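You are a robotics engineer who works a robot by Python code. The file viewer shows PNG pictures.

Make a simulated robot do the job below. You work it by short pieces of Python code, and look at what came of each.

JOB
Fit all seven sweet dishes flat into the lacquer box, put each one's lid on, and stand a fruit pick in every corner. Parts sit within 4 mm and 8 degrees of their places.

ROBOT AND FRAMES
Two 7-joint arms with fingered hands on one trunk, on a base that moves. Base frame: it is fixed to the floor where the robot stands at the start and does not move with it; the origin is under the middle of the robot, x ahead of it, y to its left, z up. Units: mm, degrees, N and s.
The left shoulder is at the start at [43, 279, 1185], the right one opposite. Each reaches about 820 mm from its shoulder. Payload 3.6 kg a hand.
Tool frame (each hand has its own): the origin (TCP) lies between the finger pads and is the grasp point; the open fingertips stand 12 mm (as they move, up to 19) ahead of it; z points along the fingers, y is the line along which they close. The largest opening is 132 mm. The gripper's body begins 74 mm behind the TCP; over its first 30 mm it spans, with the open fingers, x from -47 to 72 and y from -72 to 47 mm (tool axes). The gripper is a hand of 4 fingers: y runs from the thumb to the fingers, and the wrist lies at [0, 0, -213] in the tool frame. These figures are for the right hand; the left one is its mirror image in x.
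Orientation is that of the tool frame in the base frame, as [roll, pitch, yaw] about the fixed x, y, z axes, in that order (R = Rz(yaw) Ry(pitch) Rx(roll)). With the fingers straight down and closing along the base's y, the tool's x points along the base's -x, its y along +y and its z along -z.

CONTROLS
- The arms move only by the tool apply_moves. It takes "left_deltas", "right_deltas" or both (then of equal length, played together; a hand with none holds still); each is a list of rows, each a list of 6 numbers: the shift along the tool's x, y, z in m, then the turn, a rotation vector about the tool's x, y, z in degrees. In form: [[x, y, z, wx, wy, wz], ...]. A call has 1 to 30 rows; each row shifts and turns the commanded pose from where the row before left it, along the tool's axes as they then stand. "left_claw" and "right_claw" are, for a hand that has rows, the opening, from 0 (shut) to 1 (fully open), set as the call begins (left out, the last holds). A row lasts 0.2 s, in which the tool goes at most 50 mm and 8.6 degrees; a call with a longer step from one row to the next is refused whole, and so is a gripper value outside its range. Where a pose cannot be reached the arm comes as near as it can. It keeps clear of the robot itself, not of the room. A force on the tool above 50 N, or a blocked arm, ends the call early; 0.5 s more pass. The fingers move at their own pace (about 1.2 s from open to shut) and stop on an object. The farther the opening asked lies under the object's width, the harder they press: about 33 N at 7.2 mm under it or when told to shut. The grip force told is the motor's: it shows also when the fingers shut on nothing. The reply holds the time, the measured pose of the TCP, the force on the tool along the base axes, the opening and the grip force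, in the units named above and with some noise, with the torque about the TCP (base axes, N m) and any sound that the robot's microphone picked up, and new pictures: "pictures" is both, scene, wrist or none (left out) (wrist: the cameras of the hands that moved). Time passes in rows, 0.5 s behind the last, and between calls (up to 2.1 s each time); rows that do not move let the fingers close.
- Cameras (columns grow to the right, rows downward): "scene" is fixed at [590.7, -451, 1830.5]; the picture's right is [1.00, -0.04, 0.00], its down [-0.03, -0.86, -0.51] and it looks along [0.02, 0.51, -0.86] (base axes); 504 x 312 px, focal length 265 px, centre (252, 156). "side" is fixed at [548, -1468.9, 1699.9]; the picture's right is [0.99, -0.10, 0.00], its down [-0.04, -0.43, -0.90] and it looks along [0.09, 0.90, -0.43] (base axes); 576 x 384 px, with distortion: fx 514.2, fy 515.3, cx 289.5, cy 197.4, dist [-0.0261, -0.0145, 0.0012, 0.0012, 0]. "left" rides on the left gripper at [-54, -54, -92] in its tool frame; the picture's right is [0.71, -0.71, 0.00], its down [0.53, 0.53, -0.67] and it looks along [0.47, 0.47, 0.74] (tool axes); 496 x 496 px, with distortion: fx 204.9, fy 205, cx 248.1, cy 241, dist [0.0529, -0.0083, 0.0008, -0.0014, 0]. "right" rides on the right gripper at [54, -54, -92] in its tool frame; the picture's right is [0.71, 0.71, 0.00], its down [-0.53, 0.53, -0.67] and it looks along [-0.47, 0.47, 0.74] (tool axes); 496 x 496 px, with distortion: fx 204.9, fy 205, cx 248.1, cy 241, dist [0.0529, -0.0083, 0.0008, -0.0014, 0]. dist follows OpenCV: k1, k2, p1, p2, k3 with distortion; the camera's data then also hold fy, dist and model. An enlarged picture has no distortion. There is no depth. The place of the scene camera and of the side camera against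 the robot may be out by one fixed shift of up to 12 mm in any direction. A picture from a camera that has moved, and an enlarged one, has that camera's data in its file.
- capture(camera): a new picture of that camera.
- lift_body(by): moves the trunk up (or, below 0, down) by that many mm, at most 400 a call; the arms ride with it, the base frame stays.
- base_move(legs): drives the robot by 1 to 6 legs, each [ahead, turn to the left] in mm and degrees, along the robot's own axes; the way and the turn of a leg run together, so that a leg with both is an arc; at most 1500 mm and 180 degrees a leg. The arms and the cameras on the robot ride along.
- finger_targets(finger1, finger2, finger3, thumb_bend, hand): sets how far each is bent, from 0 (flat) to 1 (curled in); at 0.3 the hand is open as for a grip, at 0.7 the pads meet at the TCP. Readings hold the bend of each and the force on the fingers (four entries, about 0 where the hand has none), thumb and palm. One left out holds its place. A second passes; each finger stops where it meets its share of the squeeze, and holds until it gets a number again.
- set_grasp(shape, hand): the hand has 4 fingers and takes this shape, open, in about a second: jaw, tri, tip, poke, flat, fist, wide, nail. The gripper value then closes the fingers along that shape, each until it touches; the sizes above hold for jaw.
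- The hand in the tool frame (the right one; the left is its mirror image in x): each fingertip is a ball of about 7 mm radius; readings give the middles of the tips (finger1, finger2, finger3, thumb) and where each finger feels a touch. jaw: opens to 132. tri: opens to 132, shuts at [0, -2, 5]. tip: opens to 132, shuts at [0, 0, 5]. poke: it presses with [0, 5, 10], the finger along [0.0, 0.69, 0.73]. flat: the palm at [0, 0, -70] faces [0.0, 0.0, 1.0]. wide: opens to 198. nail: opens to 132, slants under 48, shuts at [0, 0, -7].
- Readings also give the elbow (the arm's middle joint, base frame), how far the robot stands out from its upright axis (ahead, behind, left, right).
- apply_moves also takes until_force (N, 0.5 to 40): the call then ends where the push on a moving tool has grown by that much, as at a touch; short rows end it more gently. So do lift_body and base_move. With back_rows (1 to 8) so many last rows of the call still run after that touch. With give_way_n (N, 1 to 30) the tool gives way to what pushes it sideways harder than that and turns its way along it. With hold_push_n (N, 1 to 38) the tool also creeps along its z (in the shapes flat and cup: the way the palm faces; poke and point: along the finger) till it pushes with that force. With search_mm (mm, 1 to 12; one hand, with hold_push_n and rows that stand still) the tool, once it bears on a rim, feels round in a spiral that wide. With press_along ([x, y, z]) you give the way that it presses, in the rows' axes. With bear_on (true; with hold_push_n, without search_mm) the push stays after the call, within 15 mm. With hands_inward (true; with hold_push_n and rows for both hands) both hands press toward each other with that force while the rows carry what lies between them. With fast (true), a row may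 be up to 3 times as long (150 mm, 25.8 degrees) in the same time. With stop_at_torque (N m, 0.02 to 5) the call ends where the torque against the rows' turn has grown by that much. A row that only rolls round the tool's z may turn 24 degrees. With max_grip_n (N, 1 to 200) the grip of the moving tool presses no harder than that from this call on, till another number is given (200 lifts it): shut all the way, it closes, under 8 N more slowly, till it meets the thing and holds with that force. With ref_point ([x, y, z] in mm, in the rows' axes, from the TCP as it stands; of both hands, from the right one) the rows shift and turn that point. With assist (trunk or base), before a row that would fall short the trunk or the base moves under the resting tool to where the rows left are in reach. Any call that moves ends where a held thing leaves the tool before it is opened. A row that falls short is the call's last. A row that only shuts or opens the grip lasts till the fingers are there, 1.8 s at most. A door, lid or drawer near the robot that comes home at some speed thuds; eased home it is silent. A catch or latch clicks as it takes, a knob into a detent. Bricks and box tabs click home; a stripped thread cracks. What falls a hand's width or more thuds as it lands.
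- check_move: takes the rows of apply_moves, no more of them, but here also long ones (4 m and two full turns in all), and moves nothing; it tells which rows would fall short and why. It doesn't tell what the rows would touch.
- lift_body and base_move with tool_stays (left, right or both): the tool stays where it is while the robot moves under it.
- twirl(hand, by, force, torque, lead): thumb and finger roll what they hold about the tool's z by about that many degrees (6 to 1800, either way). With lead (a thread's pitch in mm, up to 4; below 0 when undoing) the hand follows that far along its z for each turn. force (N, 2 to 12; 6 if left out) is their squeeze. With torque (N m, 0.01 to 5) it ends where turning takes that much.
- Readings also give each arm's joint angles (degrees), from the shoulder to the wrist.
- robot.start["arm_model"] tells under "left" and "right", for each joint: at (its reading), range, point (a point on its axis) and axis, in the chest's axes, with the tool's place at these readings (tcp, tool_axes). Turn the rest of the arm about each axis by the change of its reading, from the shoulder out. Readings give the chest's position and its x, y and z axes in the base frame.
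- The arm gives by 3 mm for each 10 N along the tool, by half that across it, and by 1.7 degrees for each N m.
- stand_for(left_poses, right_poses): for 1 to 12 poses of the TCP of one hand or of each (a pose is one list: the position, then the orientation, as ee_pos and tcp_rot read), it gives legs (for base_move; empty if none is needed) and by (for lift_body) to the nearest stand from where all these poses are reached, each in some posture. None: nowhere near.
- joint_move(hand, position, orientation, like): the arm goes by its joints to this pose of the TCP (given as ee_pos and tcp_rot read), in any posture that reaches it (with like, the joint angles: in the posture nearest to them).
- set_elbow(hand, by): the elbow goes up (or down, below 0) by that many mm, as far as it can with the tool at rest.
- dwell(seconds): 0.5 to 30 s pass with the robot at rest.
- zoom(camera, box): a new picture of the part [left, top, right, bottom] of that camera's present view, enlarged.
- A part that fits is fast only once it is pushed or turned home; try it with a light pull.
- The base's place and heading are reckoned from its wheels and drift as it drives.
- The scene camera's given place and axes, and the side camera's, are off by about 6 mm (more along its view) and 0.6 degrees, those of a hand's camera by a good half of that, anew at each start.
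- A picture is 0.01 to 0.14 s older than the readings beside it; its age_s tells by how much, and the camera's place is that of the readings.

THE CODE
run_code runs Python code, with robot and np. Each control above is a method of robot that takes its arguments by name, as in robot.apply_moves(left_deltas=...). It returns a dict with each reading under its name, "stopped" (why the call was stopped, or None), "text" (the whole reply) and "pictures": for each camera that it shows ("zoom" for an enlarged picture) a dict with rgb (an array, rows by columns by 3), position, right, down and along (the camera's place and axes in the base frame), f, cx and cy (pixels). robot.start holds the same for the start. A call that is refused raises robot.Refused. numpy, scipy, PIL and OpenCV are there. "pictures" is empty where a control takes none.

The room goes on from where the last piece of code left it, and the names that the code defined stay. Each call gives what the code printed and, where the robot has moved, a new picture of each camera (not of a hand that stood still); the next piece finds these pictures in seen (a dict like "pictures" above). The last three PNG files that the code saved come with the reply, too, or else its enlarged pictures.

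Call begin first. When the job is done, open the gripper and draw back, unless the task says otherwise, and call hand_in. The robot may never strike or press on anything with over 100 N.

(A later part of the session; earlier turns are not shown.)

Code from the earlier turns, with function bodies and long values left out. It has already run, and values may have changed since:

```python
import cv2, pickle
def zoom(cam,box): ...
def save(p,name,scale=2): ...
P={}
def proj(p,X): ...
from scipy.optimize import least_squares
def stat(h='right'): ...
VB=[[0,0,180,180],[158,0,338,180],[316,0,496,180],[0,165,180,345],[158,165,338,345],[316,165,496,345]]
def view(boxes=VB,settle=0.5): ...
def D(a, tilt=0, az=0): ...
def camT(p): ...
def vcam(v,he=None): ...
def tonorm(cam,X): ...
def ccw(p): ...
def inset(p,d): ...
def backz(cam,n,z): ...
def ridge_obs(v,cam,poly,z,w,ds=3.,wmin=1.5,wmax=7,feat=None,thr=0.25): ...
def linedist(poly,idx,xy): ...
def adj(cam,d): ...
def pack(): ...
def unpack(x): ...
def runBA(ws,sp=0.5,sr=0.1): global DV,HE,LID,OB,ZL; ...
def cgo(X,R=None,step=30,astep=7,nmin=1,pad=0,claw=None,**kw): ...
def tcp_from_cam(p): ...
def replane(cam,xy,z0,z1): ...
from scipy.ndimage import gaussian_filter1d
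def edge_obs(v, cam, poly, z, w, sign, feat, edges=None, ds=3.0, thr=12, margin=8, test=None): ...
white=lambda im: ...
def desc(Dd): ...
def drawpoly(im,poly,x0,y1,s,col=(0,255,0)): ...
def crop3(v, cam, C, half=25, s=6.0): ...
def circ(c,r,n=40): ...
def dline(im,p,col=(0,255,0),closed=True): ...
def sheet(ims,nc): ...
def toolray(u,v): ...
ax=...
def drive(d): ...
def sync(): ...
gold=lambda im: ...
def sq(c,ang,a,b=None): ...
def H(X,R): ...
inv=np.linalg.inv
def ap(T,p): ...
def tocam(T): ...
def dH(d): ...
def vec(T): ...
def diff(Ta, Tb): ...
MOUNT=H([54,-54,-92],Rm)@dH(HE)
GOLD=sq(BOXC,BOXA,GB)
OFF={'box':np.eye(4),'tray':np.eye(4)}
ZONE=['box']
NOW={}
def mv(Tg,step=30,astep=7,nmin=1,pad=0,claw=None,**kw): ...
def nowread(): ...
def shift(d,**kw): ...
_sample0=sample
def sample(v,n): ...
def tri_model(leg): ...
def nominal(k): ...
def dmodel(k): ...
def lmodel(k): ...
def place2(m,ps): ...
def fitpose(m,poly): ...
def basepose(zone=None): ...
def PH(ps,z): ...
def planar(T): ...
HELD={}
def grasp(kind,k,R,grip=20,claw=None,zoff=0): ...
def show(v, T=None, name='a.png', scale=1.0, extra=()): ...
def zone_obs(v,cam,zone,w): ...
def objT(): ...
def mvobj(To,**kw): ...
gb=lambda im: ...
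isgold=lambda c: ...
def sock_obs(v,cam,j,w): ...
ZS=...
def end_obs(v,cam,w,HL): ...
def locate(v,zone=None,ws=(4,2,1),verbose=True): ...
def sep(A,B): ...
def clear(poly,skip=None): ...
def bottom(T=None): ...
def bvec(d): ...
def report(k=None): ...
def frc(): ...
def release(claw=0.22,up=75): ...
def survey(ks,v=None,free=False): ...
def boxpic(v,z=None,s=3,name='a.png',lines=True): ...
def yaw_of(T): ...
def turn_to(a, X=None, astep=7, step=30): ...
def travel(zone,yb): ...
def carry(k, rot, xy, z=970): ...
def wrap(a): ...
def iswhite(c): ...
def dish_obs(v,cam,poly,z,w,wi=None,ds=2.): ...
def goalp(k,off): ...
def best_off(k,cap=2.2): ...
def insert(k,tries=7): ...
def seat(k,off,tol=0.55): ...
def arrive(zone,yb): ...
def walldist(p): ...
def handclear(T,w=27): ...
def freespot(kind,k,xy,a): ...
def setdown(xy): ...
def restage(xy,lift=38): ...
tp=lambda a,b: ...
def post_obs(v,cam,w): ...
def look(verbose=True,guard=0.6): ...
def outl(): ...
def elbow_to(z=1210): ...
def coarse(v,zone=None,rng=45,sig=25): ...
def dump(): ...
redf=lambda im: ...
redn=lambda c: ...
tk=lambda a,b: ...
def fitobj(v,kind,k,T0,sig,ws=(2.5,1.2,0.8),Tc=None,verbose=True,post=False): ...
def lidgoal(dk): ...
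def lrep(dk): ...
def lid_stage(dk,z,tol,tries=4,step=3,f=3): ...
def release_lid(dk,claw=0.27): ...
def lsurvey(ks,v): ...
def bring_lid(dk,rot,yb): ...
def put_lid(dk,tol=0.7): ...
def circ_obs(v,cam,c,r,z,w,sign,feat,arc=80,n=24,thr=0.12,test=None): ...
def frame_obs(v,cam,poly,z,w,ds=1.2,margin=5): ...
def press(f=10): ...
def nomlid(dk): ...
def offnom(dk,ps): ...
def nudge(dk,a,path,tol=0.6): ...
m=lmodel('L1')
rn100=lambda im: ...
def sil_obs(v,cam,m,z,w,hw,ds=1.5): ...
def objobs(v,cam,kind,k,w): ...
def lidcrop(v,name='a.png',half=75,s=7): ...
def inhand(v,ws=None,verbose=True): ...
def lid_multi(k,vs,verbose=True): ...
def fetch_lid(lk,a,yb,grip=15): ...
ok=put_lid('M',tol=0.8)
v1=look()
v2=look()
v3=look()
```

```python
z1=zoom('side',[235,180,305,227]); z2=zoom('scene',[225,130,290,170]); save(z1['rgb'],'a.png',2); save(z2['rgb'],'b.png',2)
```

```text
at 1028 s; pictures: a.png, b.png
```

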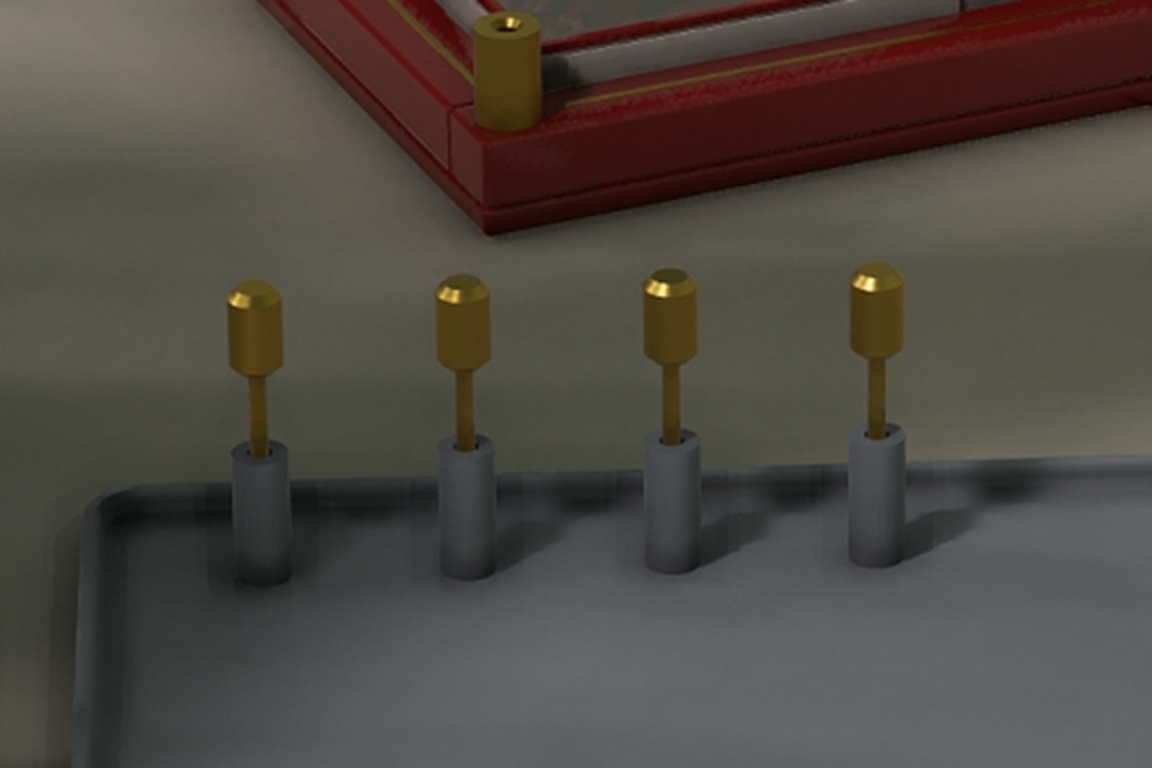

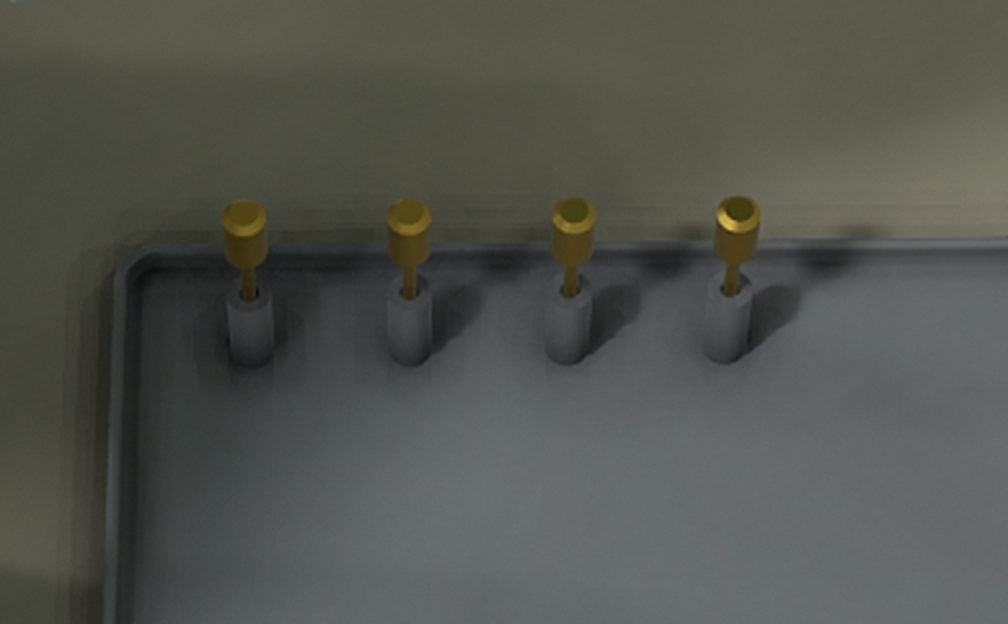

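```python
turn_to(40,[700,360,1000]); v=look()
OFF['tray']=OFF['box'].copy()
travel('tray',-170); print(basepose(), NOW['T'][:3,3])
turn_to(40,[655,135,985]); elbow_to(); 
va=view(); va['Tc']=OFF['tray']@H(*vcam(va)); va['T']=va['Tc']@inv(MOUNT); print(va['T'][:3,3]); stat()
PK0=np.array([(589,147),(634,143),(679,140),(724,136)],float)
show(va,extra=[circ([*p,898],6) for p in PK0]+[circ([*p,826],6) for p in PK0]+[circ([*GOLD[0],ZS],8)])
```

```text
 loc 184 mad 0.028 sd [0.29 0.29 0.23]
 drove -214 turn 0.0
(array([ 195.04, -173.54,   85.48]), np.float64(60.037528799549136), np.float64(0.38083082084801845)) [ 682.72  143.4  1001.  ]
 elbow 1222.6 -> [812.5, -228.1, 1222.6]
[654.28 134.49 986.1 ]
right pos [712.1, 44.8, 985.4] rot [-180.0, -0.1, -147.8] F [0.0, 0.3, -0.8] T [-0.03, 0.02, 0.01] w 33.9 gf 0.0 q [33.0, 96.8, -31.7, 122.2, 96.4, -84.7, -6.7] base [217.0, -199.1, 77.7]
at 1038 s; pictures: scene, right, left, side, a.png
```

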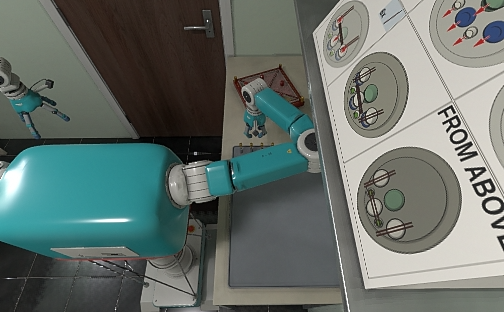

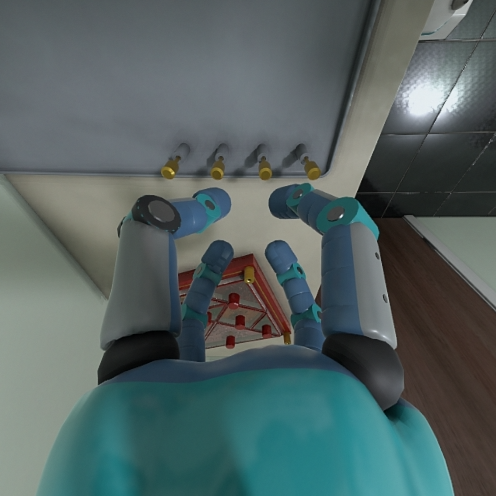

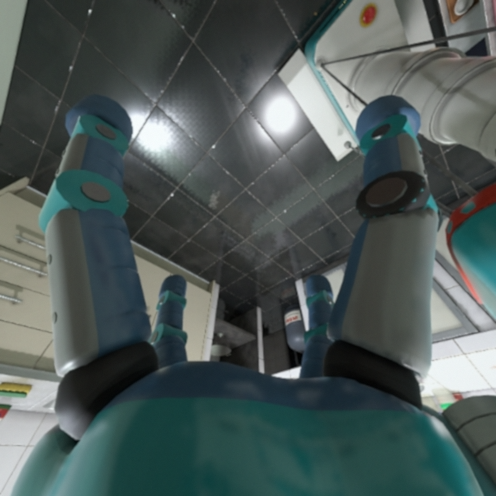

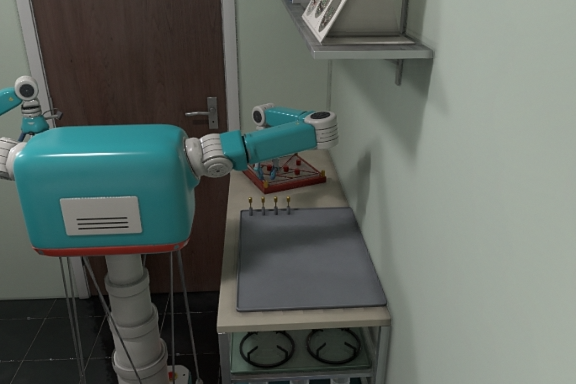

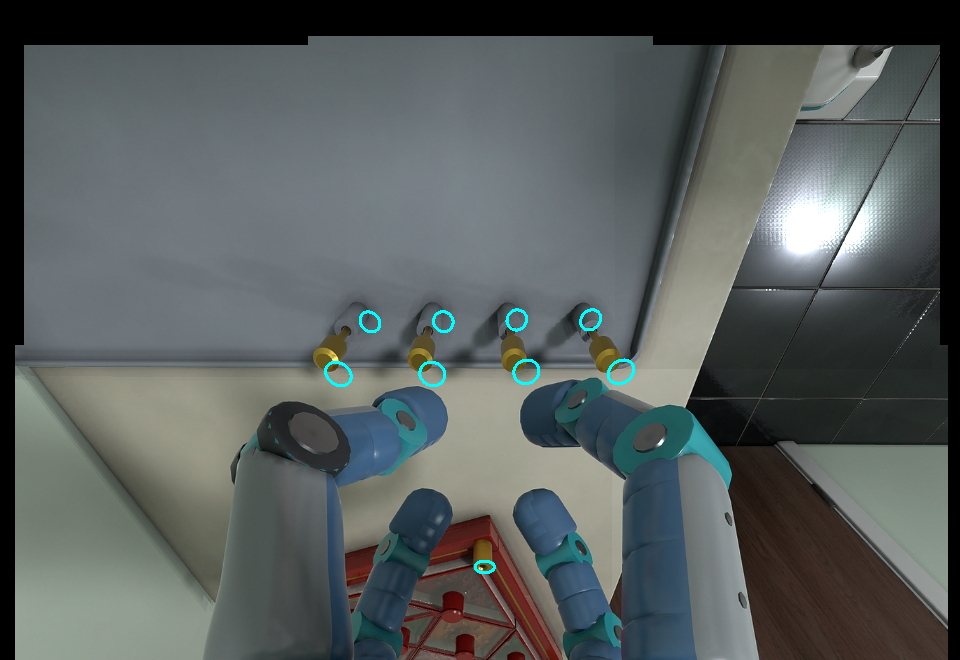

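```python
def pview():
    v=view(); v['Tc']=OFF[ZONE[0]]@H(*vcam(v)); v['T']=v['Tc']@inv(MOUNT); NOW['T']=v['T'].copy(); return v
NOW['T']=va['T'].copy()
PV=[va]
turn_to(40,[640,142,945]); PV.append(pview())
turn_to(-5,[640,142,945]); PV.append(pview())
turn_to(-50,[620,142,945]); PV.append(pview())
turn_to(-140,[640,135,945]); PV.append(pview())
turn_to(85,[640,142,945]); PV.append(pview())
ims=[]
for v in PV:
    v['nomask']=True
    ims.append(crop3(v,tocam(v['Tc']),[639,140,868],45,4.)[0])
save(sheet(ims,3),'a.png',1); stat()
```

```text
right pos [697.2, 52.9, 943.1] rot [180.0, -0.1, -102.7] F [0.4, -0.1, 0.5] T [-0.02, 0.0, -0.03] w 33.8 gf 0.1 q [22.8, 82.5, -20.9, 122.0, 84.9, -93.0, -48.4] base [217.0, -199.1, 77.7]
at 1056 s; pictures: scene, right, side, a.png
```

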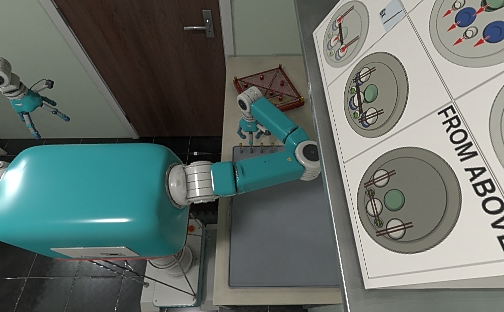

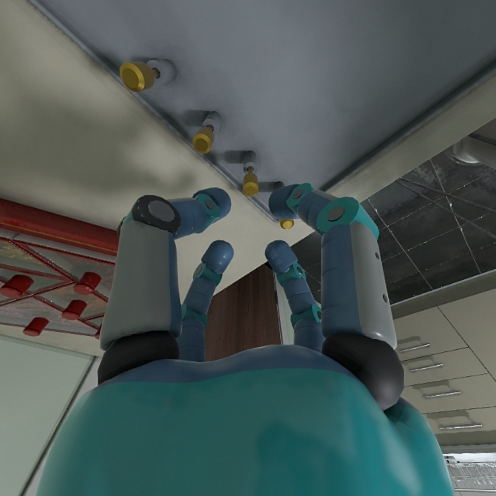

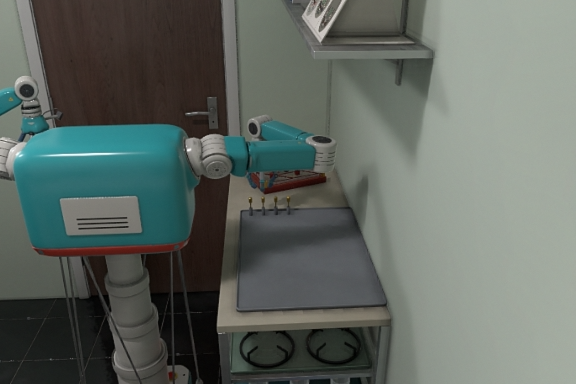

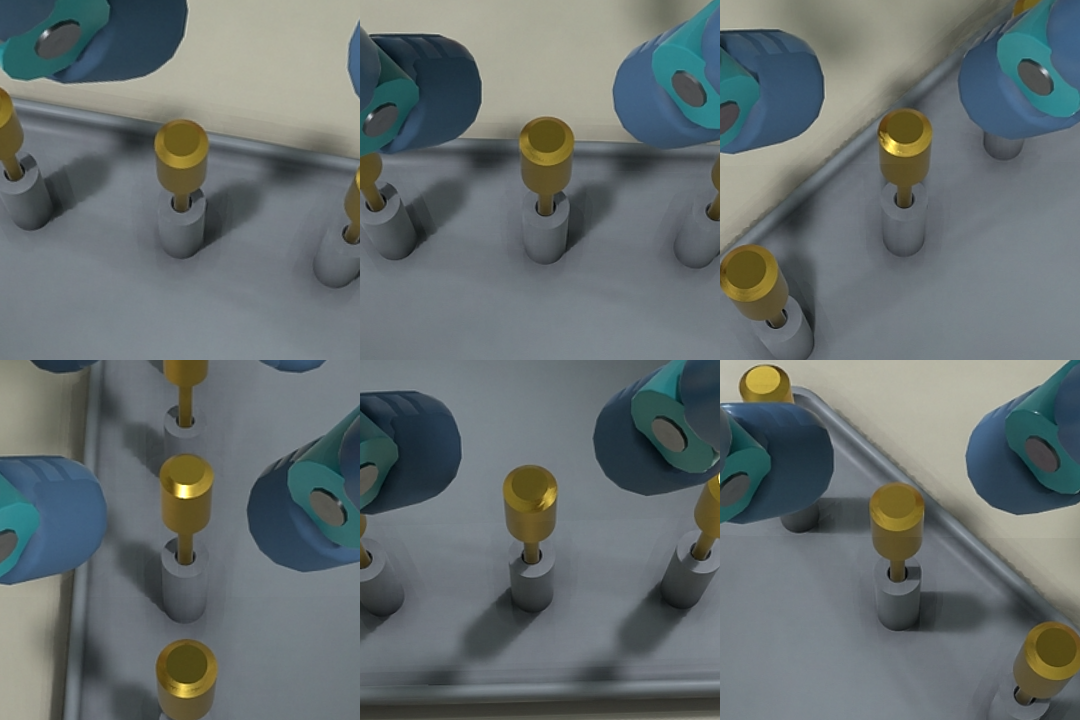

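```python
from scipy.ndimage import map_coordinates
PM=dict(R=6.,c=2.,c2=2.,Lh=20.,r=1.8,L=70.,tl=1.,tr=0.8)
def psdf(s,rho,m):
    head=np.maximum.reduce([-s,rho-m['R'],(rho-(m['R']-m['c'])-s)*.7071,(rho-(m['R']-m['c2'])-(m['Lh']-s))*.7071,s-m['Lh']])
    k=(m['r']-m['tr'])/m['tl']
    sh=np.maximum.reduce([rho-m['r'],5-s,s-m['L'],(rho-m['tr']-k*(m['L']-s))/np.hypot(1,k)])
    return np.minimum(head,sh)
def rayres(cam,n,A,u,m):
    d=np.c_[n,np.ones(len(n))]@cam[1].T; d/=np.linalg.norm(d,axis=1)[:,None]; w0=cam[0]-A
    b=d@u; t0=(b*(w0@u)-d@w0)/(1-b*b); t=t0[:,None]+np.linspace(-14,14,57)[None]
    for it in range(3):
        s=(w0@u)+t*b[:,None]; rho=np.sqrt(np.maximum(w0@w0+2*t*(d@w0)[:,None]+t*t-s*s,0)); f=psdf(s,rho,m); k=f.argmin(1); i=np.arange(len(k)); e=f[i,k]; sb=s[i,k]
        t=t[i,k][:,None]+np.linspace(-1,1,21)[None]*(0.5*0.1**it)
    return e,sb
def pparts(A,u,m,smax=None):
    e1=np.cross(u,[0.3,1,0.1]);e1/=np.linalg.norm(e1);e2=np.cross(u,e1);a=np.linspace(0,2*np.pi,48,endpoint=False)
    ring=lambda s,r:A+s*u+r*(np.cos(a)[:,None]*e1+np.sin(a)[:,None]*e2)
    head=np.vstack([ring(0,m['R']-m['c']),ring(m['c'],m['R']),ring(m['Lh']-m['c2'],m['R']),ring(m['Lh'],m['R']-m['c2'])])
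    sh=np.vstack([ring(m['Lh'],m['r']),ring(smax,m['r'])]) if smax else np.vstack([ring(m['Lh'],m['r']),ring(m['L']-m['tl'],m['r']),ring(m['L'],m['tr'])])
    return head,sh
def pcontour(cam,A,u,m,smax=None,ds=0.6):
    # silhouette points and outward normals in normalised picture coordinates
    Hs=[]
    for Pp in pparts(A,u,m,smax):
        n=tonorm(cam,Pp); h=cv2.convexHull((n*1000).astype(np.float32),returnPoints=False)[:,0]; Hs.append(n[h])
    dist=((A+u*20-cam[0])@cam[1][:,2]); out=[]
    for i,h in enumerate(Hs):
        hh=np.vstack([h,h[:1]]); L=np.r_[0,np.cumsum(np.linalg.norm(np.diff(hh,axis=0),axis=1))]; s=np.arange(0,L[-1],ds/dist)
        p=np.c_[np.interp(s,L,hh[:,0]),np.interp(s,L,hh[:,1])]; tg=np.roll(p,-1,0)-np.roll(p,1,0); nn=np.c_[tg[:,1],-tg[:,0]]; nn/=np.linalg.norm(nn,axis=1)[:,None]
        if ((p-h.mean(0))*nn).sum()<0: nn=-nn
        o=(Hs[1-i]*1000).astype(np.float32); keep=np.array([cv2.pointPolygonTest(o,(float(x*1000),float(y*1000)),True)<-0.8/dist*1000 for x,y in p])
        out.append(np.c_[p,nn][keep])
    return np.vstack(out),dist
def pobs(v,cam,A,u,m,w,smax=None,thr=9):
    C,dist=pcontour(cam,A,u,m,smax); t=np.arange(-w-1.2,w+1.21,0.1); G=C[:,None,:2]+C[:,None,2:]*(t/dist)[None,:,None]
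    im,ok=_sample0(v,G); g=-gaussian_filter1d(gb(im),2,axis=1,order=1)*10; out=[]
    for j in range(len(C)):
        if not ok[j].all(): continue
        k=np.argmax(np.where(np.abs(t)<=w,g[j],-1e9))
        if g[j,k]<thr or abs(t[k])>w-0.15: continue
        a,b=im[j,k-9],im[j,k+9]
        if not (a[1]>1.7*a[2] and a[1]>0.55*a[0] and a[0]>a[1]*0.95) or (b[1]>1.7*b[2] and b[1]>0.55*b[0] and b[0]>b[1]*0.95): continue
        d=g[j,k-1]-2*g[j,k]+g[j,k+1]; tt=t[k]+(0.05*(g[j,k-1]-g[j,k+1])/d if d<0 else 0)
        out.append(C[j,:2]+C[j,2:]*tt/dist)
    return np.array(out).reshape(-1,2)
def rob(e,fs=0.15): return np.sign(e)*fs*np.sqrt(np.log1p((e/fs)**2))
def udir(tx,ty,sg=-1): u=np.array([tx,ty,sg*1.]); return u/np.linalg.norm(u)
def pcrop(v,cam,A,u,m,smax=None,half=30,s=6.,mid=20,obs=None):
    v['nomask']=True; im,pr=crop3(v,cam,A+u*mid,half,s); v['nomask']=False
    C,dist=pcontour(cam,A,u,m,smax,ds=1.2)
    for pts,col in ((C[:,:2],(0,255,255)),(obs,(255,0,255))):
        if pts is None or not len(pts): continue
        X=cam[0]+np.c_[pts,np.ones(len(pts))]@cam[1].T*dist
        for x,y in pr(X):
            if 0<=x<im.shape[1]-1 and 0<=y<im.shape[0]-1: im[int(round(y)),int(round(x))]=col
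    return im
# joint fit: 4 picks, shared top height and shape, small shifts of each camera
PK=np.array([[594,144],[639,140],[684,136.2],[729,132.4]]); x=np.r_[PK.ravel(),np.zeros(8),897,6,2,20,1.8,np.zeros(3*len(PV))]
def unp(x):
    m=dict(PM,R=x[17],c=x[18],c2=x[18],Lh=x[19],r=x[20]); return [(np.r_[x[2*i:2*i+2],x[16]],udir(*x[8+2*i:10+2*i]/57.3)) for i in range(4)],m,[(v['Tc'][:3,3]+x[21+3*j:24+3*j],v['Tc'][:3,:3]) for j,v in enumerate(PV)]
for w in (3,1.5,0.8):
    ax,m,cams=unp(x); O=[(i,j,pobs(v,cams[j],*ax[i],m,w,smax=38)) for i in range(4) for j,v in enumerate(PV)]; O=[o for o in O if len(o[2])>15]
    def res(x):
        ax,m,cams=unp(x); e=np.concatenate([rayres(cams[j],o,*ax[i],m)[0] for i,j,o in O])
        return np.r_[rob(e,max(0.15,w/4))/0.3,x[21:]/0.6,x[8:16]/3]
    s=least_squares(res,x,max_nfev=15,diff_step=None,x_scale=1.0); x=s.x; print(w,sum(len(o[2]) for o in O),np.median(np.abs(s.fun))*0.3,x[:21])
print(x[21:].reshape(-1,3)); ax,m,cams=unp(x)
save(sheet([pcrop(v,cams[j],*ax[1],m,smax=42,half=25,s=7.) for j,v in enumerate(PV)],3),'a.png',1)
```

```text
3 1362 0.0931248942964734 [  595.86   142.27   640.15   138.1    684.48   134.     728.72   129.81     0.16    -0.7     -0.09    -0.03     0.03    -0.08    -0.04    -0.01   895.82
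     5.66 -5689.28    16.32     1.68]
Traceback (most recent call last):
  File "code99", line 62, in <module>
    ax,m,cams=unp(x); O=[(i,j,pobs(v,cams[j],*ax[i],m,w,smax=38)) for i in range(4) for j,v in enumerate(PV)]; O=[o for o in O if len(o[2])>15]
                              ~~~~^^^^^^^^^^^^^^^^^^^^^^^^^^^^^^
  File "code99", line 35, in pobs
    C,dist=pcontour(cam,A,u,m,smax); t=np.arange(-w-1.2,w+1.21,0.1); G=C[:,None,:2]+C[:,None,2:]*(t/dist)[None,:,None]
           ~~~~~~~~^^^^^^^^^^^^^^^^
  File "code99", line 28, in pcontour
    hh=np.vstack([h,h[:1]]); L=np.r_[0,np.cumsum(np.linalg.norm(np.diff(hh,axis=0),axis=1))]; s=np.arange(0,L[-1],ds/dist)
                                                                                                ~~~~~~~~~^^^^^^^^^^^^^^^^^
numpy._core._exceptions._ArrayMemoryError: Unable to allocate 73.6 GiB for an array with shape (9878596553,) and data type float64
at 1056 s; pictures: none, as the robot has not moved
```

```python
PK=np.array([[595.9,142.3],[640.15,138.1],[684.5,134],[728.7,129.8]]); x=np.r_[PK.ravel(),np.zeros(8),897.5,6,2,20,1.8,np.zeros(3*len(PV))]
for w in (2.5,1.5,0.8,0.6):
    ax,m,cams=unp(x); O=[(i,j,pobs(v,cams[j],*ax[i],m,w,smax=38)) for i in range(4) for j,v in enumerate(PV)]; O=[o for o in O if len(o[2])>15]
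    def res(x):
        ax,m,cams=unp(x); e=np.concatenate([rayres(cams[j],o,*ax[i],m)[0] for i,j,o in O])
        return np.r_[rob(e,max(0.15,w/4))/0.3,x[21:]/0.6,x[8:16]/3,(x[18]-2)/0.05]
    s=least_squares(res,x,max_nfev=15); x=s.x; print(w,sum(len(o[2]) for o in O),np.median(np.abs(s.fun))*0.3,x[:21])
print(x[21:].reshape(-1,3)); ax,m,cams=unp(x)
save(sheet([pcrop(v,cams[j],*ax[1],m,smax=42,half=25,s=7.) for j,v in enumerate(PV)],3),'a.png',1)
```

```text
2.5 1510 0.0781583043878516 [595.71 142.41 640.24 138.21 684.91 134.03 729.4  129.85   0.11  -0.32  -0.01  -0.05  -0.14   0.07  -0.06   0.06 896.58   5.75   2.    20.29   1.69]
1.5 1515 0.06245883588613321 [595.61 142.48 640.3  138.28 685.1  134.11 729.84 129.86   0.06  -0.27   0.    -0.11  -0.07  -0.03  -0.02   0.08 895.94   5.82   2.    20.15   1.72]
0.8 1435 0.05373661809559612 [595.56 142.52 640.36 138.3  685.23 134.13 730.08 129.87   0.05  -0.26  -0.04  -0.08  -0.07  -0.05  -0.1    0.09 895.6    5.86   2.    20.13   1.73]
0.6 1425 0.04971211797728935 [595.52 142.58 640.35 138.35 685.28 134.17 730.16 129.91   0.02  -0.21  -0.03  -0.06  -0.09  -0.02  -0.08   0.09 895.48   5.88   2.    20.13   1.74]
[[ 0.96 -0.04 -0.85]
 [ 0.14  0.35  0.27]
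 [ 0.44 -1.11  0.2 ]
 [-0.75 -0.14 -0.2 ]
 [-0.75 -0.32 -0.22]
 [-0.19  1.32  0.72]]
at 1056 s; pictures: a.png
```

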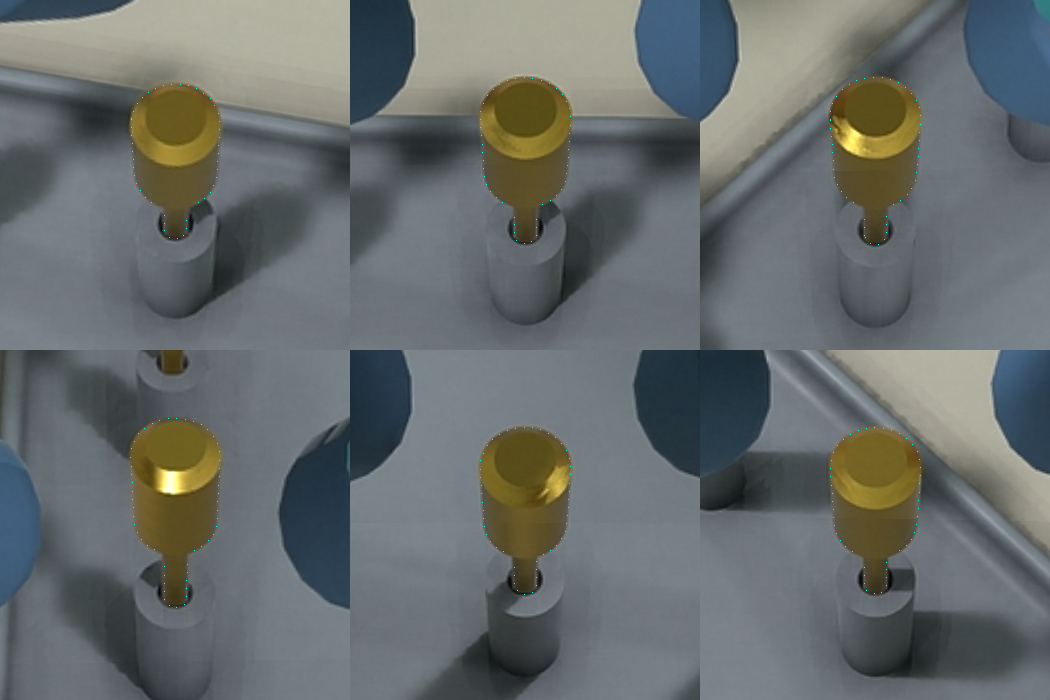

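```python
PM.update(R=5.92,Lh=20.1,r=1.74); ZPT=895.7
PK=x[:8].reshape(4,2).copy(); LEFT=[0,1,2,3]
DN=np.array([0,0,-1.])
def pick_fit(v,xy,zt=None,ws=(4,2,1,0.6),smax=38):
    cam=tocam(v['Tc']); zt=ZPT if zt is None else zt; p=np.array(xy,float)
    for w in ws:
        o=pobs(v,cam,np.r_[p,zt],DN,PM,w,smax=smax)
        if len(o)<12: raise RuntimeError('pick not seen %d'%len(o))
        s=least_squares(lambda p:rob(rayres(cam,o,np.r_[p,zt],DN,PM)[0],max(0.15,w/3)),p); p=s.x
    return p,len(o),float(np.median(np.abs(s.fun)))
def fix_on_pick(i,ws=(4,2,1,0.6)):
    # shift the tray frame so that pick i is at its surveyed place
    v=pview(); p,n,mad=pick_fit(v,PK[i],ws=ws); d=H(np.r_[PK[i]-p,0],np.eye(3)); OFF['tray']=d@OFF['tray']; v['Tc']=d@v['Tc']; v['T']=d@v['T']; NOW['T']=v['T'].copy()
    print(' pick',i,'n',n,'mad %.3f'%mad,'shift',PK[i]-p,'TCP-pick',v['T'][:3,3]-np.r_[PK[i],ZPT]); 
    if mad>0.2 or n<25: raise RuntimeError('poor pick fix')
    return v
def approach_pick(i,a=40,zg=891.):
    turn_to(a,[*PK[i],945]); mv(NOW['T'],claw=0.22,pad=2); v=fix_on_pick(i)
    mv(H([*PK[i],915],D(a)),step=12); v=fix_on_pick(i,(2,1,0.6))
    r=mv(H([*PK[i],zg],D(a)),step=6,until_force=3); v=fix_on_pick(i,(2,1,0.6))
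    for k in range(3):
        e=v['T'][:3,3]-np.r_[PK[i],zg]
        if np.hypot(*e[:2])<0.7 and abs(e[2])<1.2: break
        mv(H([*PK[i],zg],D(a)),step=3,until_force=3); v=fix_on_pick(i,(2,1,0.6))
    print(frc(),v['tips'],v['w']); return v
v=approach_pick(3); print(handclear(NOW['T']))
save(pcrop(v,tocam(v['Tc']),np.r_[PK[3],ZPT],DN,PM,smax=42,half=40,s=8.),'a.png',1)
```

```text
pick 3 n 59 mad 0.033 shift [-0.19  1.13] TCP-pick [ 0.19  0.78 49.49]
 pick 3 n 74 mad 0.054 shift [1.8 0.3] TCP-pick [-0.32 -0.51 20.66]
 pick 3 n 91 mad 0.091 shift [-1.74 -1.34] TCP-pick [ 0.84  0.33 -5.39]
 pick 3 n 93 mad 0.087 shift [ 0.76 -0.66] TCP-pick [-0.72 -0.48 -4.62]
 pick 3 n 91 mad 0.103 shift [ 0.48 -0.12] TCP-pick [-0.34  0.79 -5.65]
 pick 3 n 88 mad 0.086 shift [0.15 0.84] TCP-pick [ 0.65  0.06 -4.01]
[ 0.26 -0.13 -0.02] [[ 21.5   0.4   5.4]
 [ -0.5  20.3   5. ]
 [-20.4  -0.3   5.3]
 [ -0.1 -20.5   4.9]] 28.4
{'tip': 197.7, 'dip': 189.0, 'knuckle': 178.9, 'palm': 170.2, 'wrist': 160.1, 'cam': 198.2}
at 1066 s; pictures: scene, right, side, a.png
```

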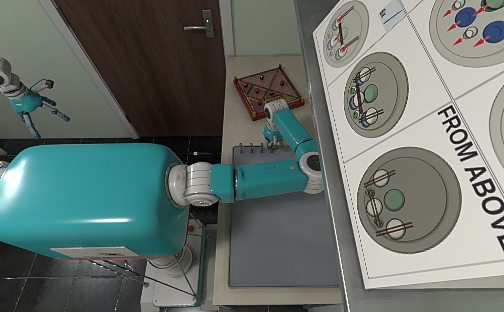

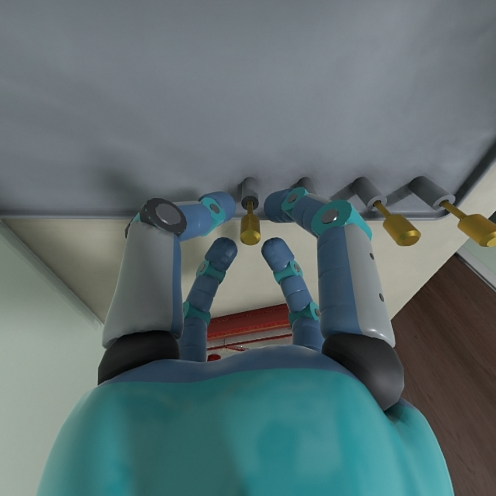

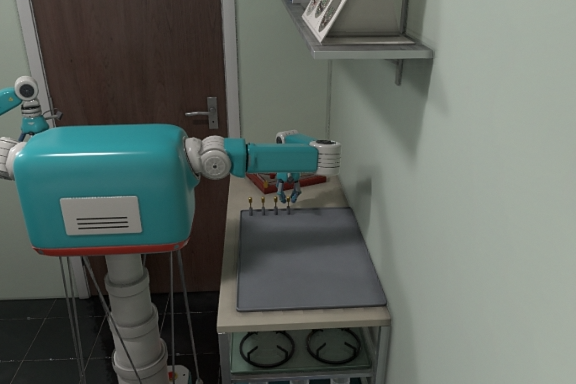

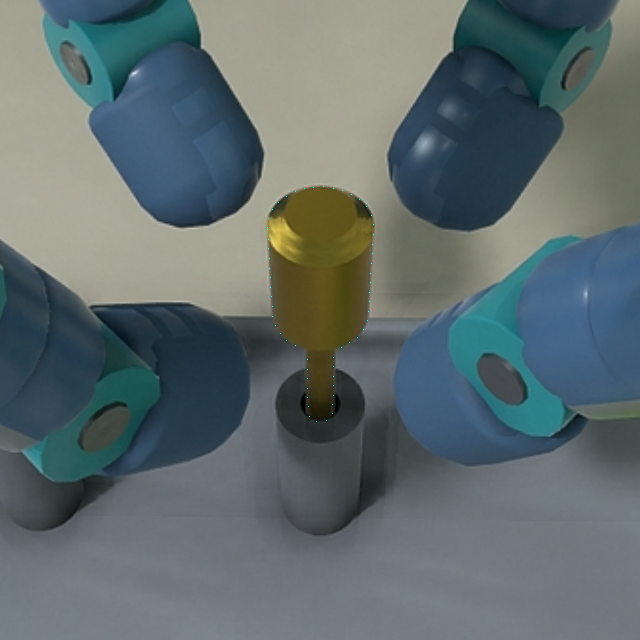

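```python
r=mv(NOW['T'],claw=0.0,pad=5,max_grip_n=12); stat(); print(r['right_fingertips']); print({k:r[k] for k in r if 'finger' in k or 'touch' in k})
v=pview(); print(v['T'][:3,3])
save(pcrop(v,tocam(v['Tc']),np.r_[PK[3],ZPT],DN,PM,smax=42,half=40,s=8.),'a.png',1)
```

```text
right pos [787.2, 29.2, 891.7] rot [179.9, 0.0, -147.8] F [1.1, -0.5, 0.5] T [-0.04, -0.02, -0.01] w 5.5 gf 12.6 q [6.7, 85.9, -15.4, 109.4, 82.8, -81.8, -21.8] base [217.0, -199.1, 77.7]
[[10.3, 0.5, 5.4], [0.6, 11.4, 4.2], [-9.6, -0.5, 4.6], [-0.1, -7.6, 5.4]]
{'left_finger forces': [0.1, 0.0, 0.1, 0.0, 0.1, 0.0], 'left_fingertips': [[-73.0, -0.7, 4.6], [0.5, 73.2, 4.6], [72.7, 0.3, 5.1], [0.1, -72.0, 4.6]], 'right_finger forces': [11.1, 12.3, 11.0, 0.0, 12.8, 0.1], 'right_fingertips': [[10.3, 0.5, 5.4], [0.6, 11.4, 4.2], [-9.6, -0.5, 4.6], [-0.1, -7.6, 5.4]], 'right_touch': [[6.2, 0.9, 4.6], [0.2, 7.2, 5.1], [-5.5, 0.1, 5.5], [-0.1, -4.2, 4.6]]}
[730.71 129.94 891.69]
at 1069 s; pictures: scene, right, side, a.png
```

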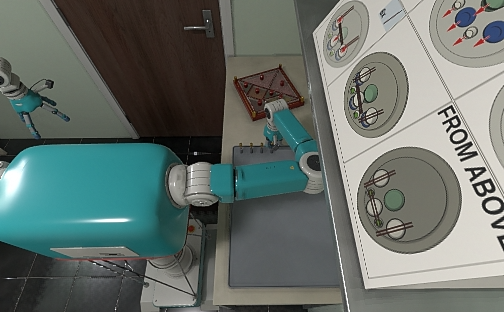

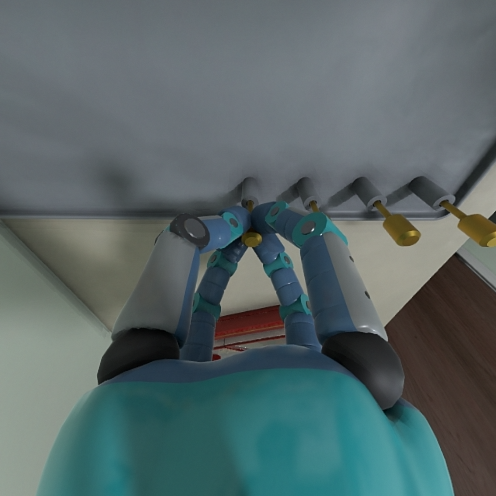

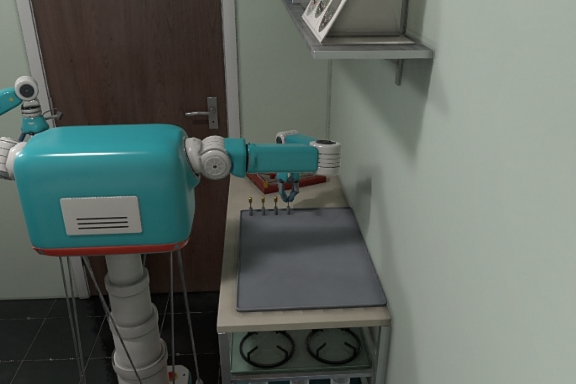

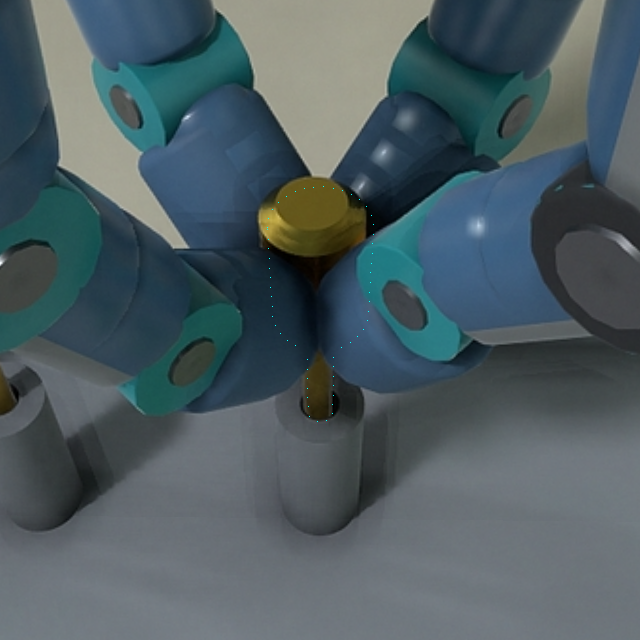

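```python
GZ=v['T'][2,3]
r=shift([0,0,15],step=3,until_force=5); print(frc())
if not r['stopped']: r=shift([0,0,25],step=4,until_force=5); print(frc())
if not r['stopped']: r=shift([0,0,15],step=6); print(frc())
stat(); v=pview()
A0=np.array([0.3,1.4,GZ-ZPT]); u0=udir(0,-1.3/57.3,1); camT_=tocam(MOUNT)
def hcrop(v,A,u,half=40,s=8.,mid=35,obs=None):
    T=v['T']; return pcrop(v,tocam(v['Tc']),ap(T,[A])[0],T[:3,:3]@u,PM,half=half,s=s,mid=mid,obs=obs)
save(hcrop(v,A0,u0,30,14.),'a.png',1)
c=proj(P['sd'],[*PK[3],910])[0]; z1=zoom('side',[c[0]-24,c[1]-16,c[0]+24,c[1]+16]); save(z1['rgb'],'b.png',1.5)
```

```text
[ 1.3 -0.5 -0.4]
[-0.8 -0.6 -0.2]
[-0.2  0.3  0.3]
right pos [787.1, 29.1, 946.8] rot [179.9, 0.0, -147.7] F [-0.2, 0.3, 0.3] T [0.02, -0.04, -0.01] w 5.5 gf 11.9 q [6.9, 91.9, -10.0, 111.0, 90.1, -85.0, -21.6] base [217.0, -199.1, 77.7]
at 1073 s; pictures: scene, right, side, a.png, b.png
```

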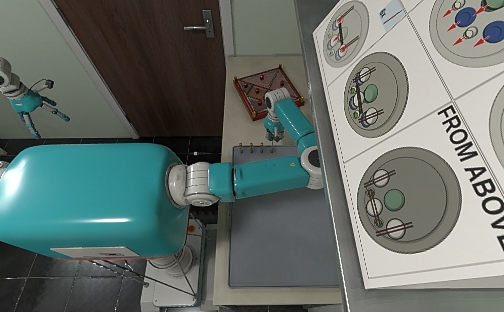

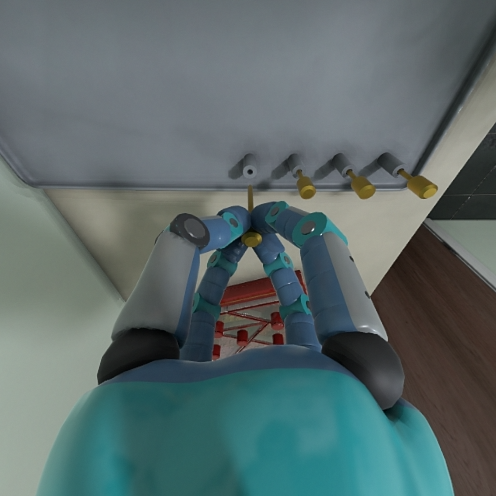

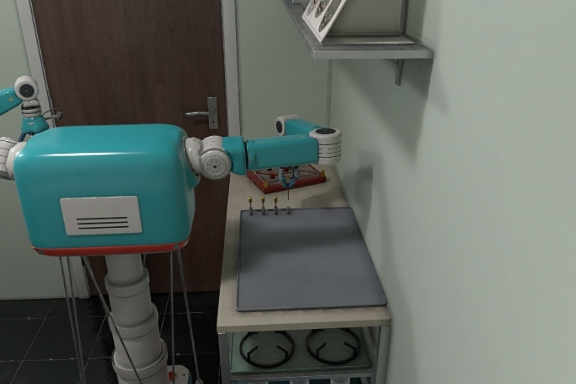

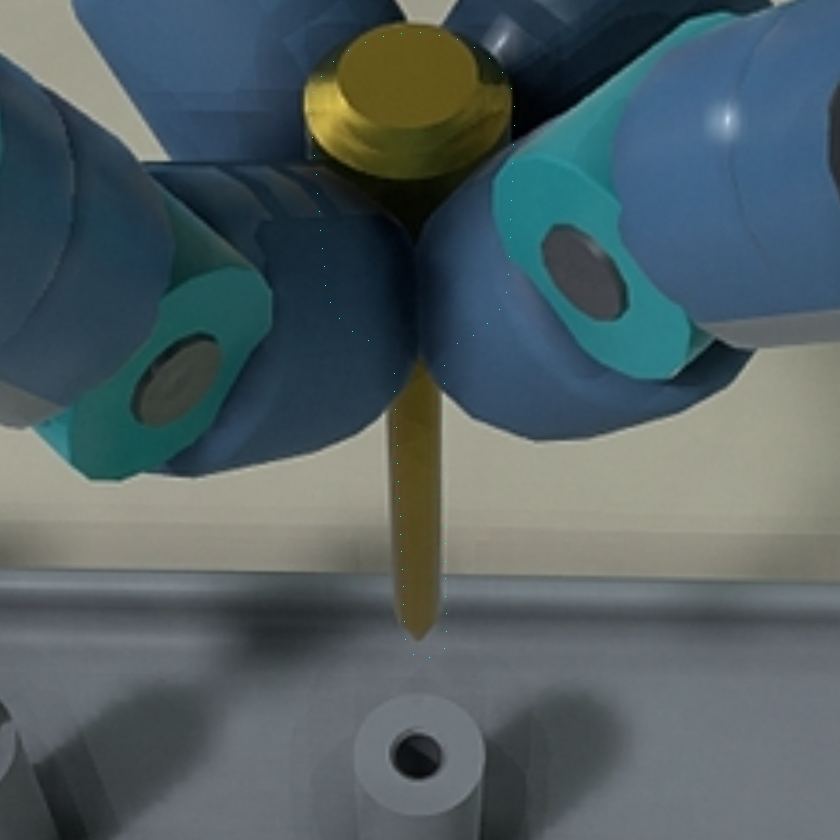

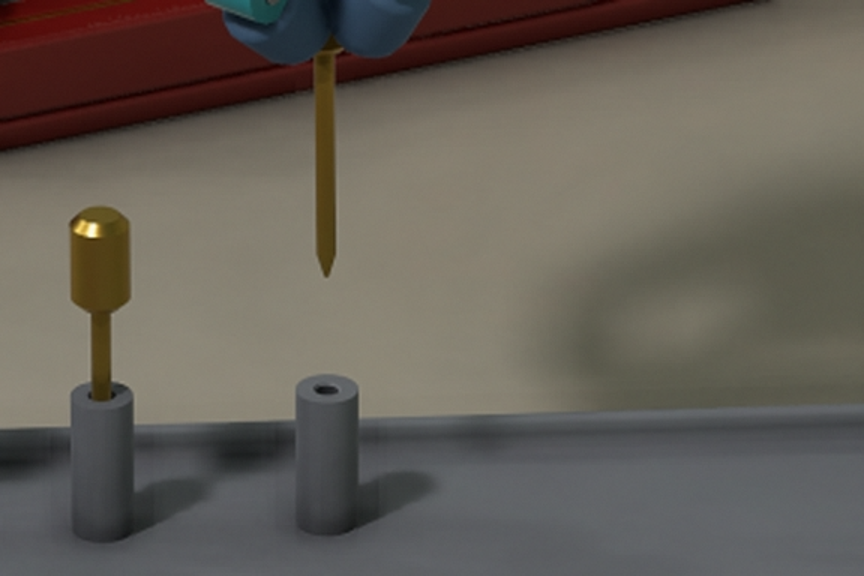

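```python
PM.update(L=70.,tl=5.,tr=0.3,r=1.8)
def pick_inhand(v,ws=(2,1,0.6),verbose=True):
    cam=tocam(MOUNT); x=HELD['x'].copy(); 
    for w in ws:
        o=pobs(v,cam,x[:3],udir(*x[3:]/57.3,1),PM,w)
        e,sb=rayres(cam,o,x[:3],udir(*x[3:]/57.3,1),PM); o=o[(sb<4)|(sb>24)]; sb=sb[(sb<4)|(sb>24)]
        s=least_squares(lambda p:np.r_[rob(rayres(cam,o,p[:3],udir(*p[3:]/57.3,1),PM)[0],max(0.15,w/3))/0.2,(p[2]-HELD['z0'])/0.15,(p[3:]-HELD['x'][3:])/5,(p[:2]-HELD['x'][:2])/3],x); x=s.x
    HELD['x']=x; u=udir(*x[3:]/57.3,1); HELD['tip']=x[:3]+u*PM['L']; HELD['u']=u; HELD['obs']=o
    if verbose: print('  in hand top',x[:3],'tilt',x[3:],'tip',HELD['tip'],'n',(sb<4).sum(),(sb>24).sum(),(sb>64).sum(),'mad %.3f'%(np.median(np.abs(s.fun))*0.2))
    return x
HELD.clear(); HELD.update(kind='K',k=3,z0=GZ-ZPT,x=np.r_[A0,0,-1.3]); LEFT.remove(3)
x_=pick_inhand(v); save(hcrop(v,x_[:3],HELD['u'],30,14.),'a.png',1)
turn_to(-50,[*PK[3],965]); v2=pview(); x_=pick_inhand(v2)
T=v2['T']; print('axis in W',T[:3,:3]@HELD['u'])
c=proj(P['sd'],[*PK[3],915])[0]; z1=zoom('side',[c[0]-24,c[1]-20,c[0]+24,c[1]+20]); im=np.ascontiguousarray(z1['rgb'].copy())
q=proj(z1,ap(T,[x_[:3]+HELD['u']*20,HELD['tip']])); q2=proj(z1,[[*PK[2],ZPT],[*PK[2],856],[*PK[3],856]]); print(q,q2)
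for p in np.vstack([q,q2]): cv2.circle(im,(int(round(p[0])),int(round(p[1]))),1,(0,255,255),-1)
save(im,'b.png',1.5)
```

```text
in hand top [ 0.1   2.03 -4.  ] tilt [ 0.1  -0.84] tip [ 0.22  1.   65.99] n 30 56 8 mad 0.125
  in hand top [ 0.08  1.99 -4.03] tilt [ 0.06 -0.76] tip [ 0.16  1.06 65.97] n 29 56 8 mad 0.049
axis in W [-0.01 -0.01 -1.  ]
[[291.76 104.32]
 [289.68 229.88]] [[161.69 240.66]
 [162.46 337.44]
 [285.3  336.93]]
at 1077 s; pictures: scene, right, side, a.png, b.png
```

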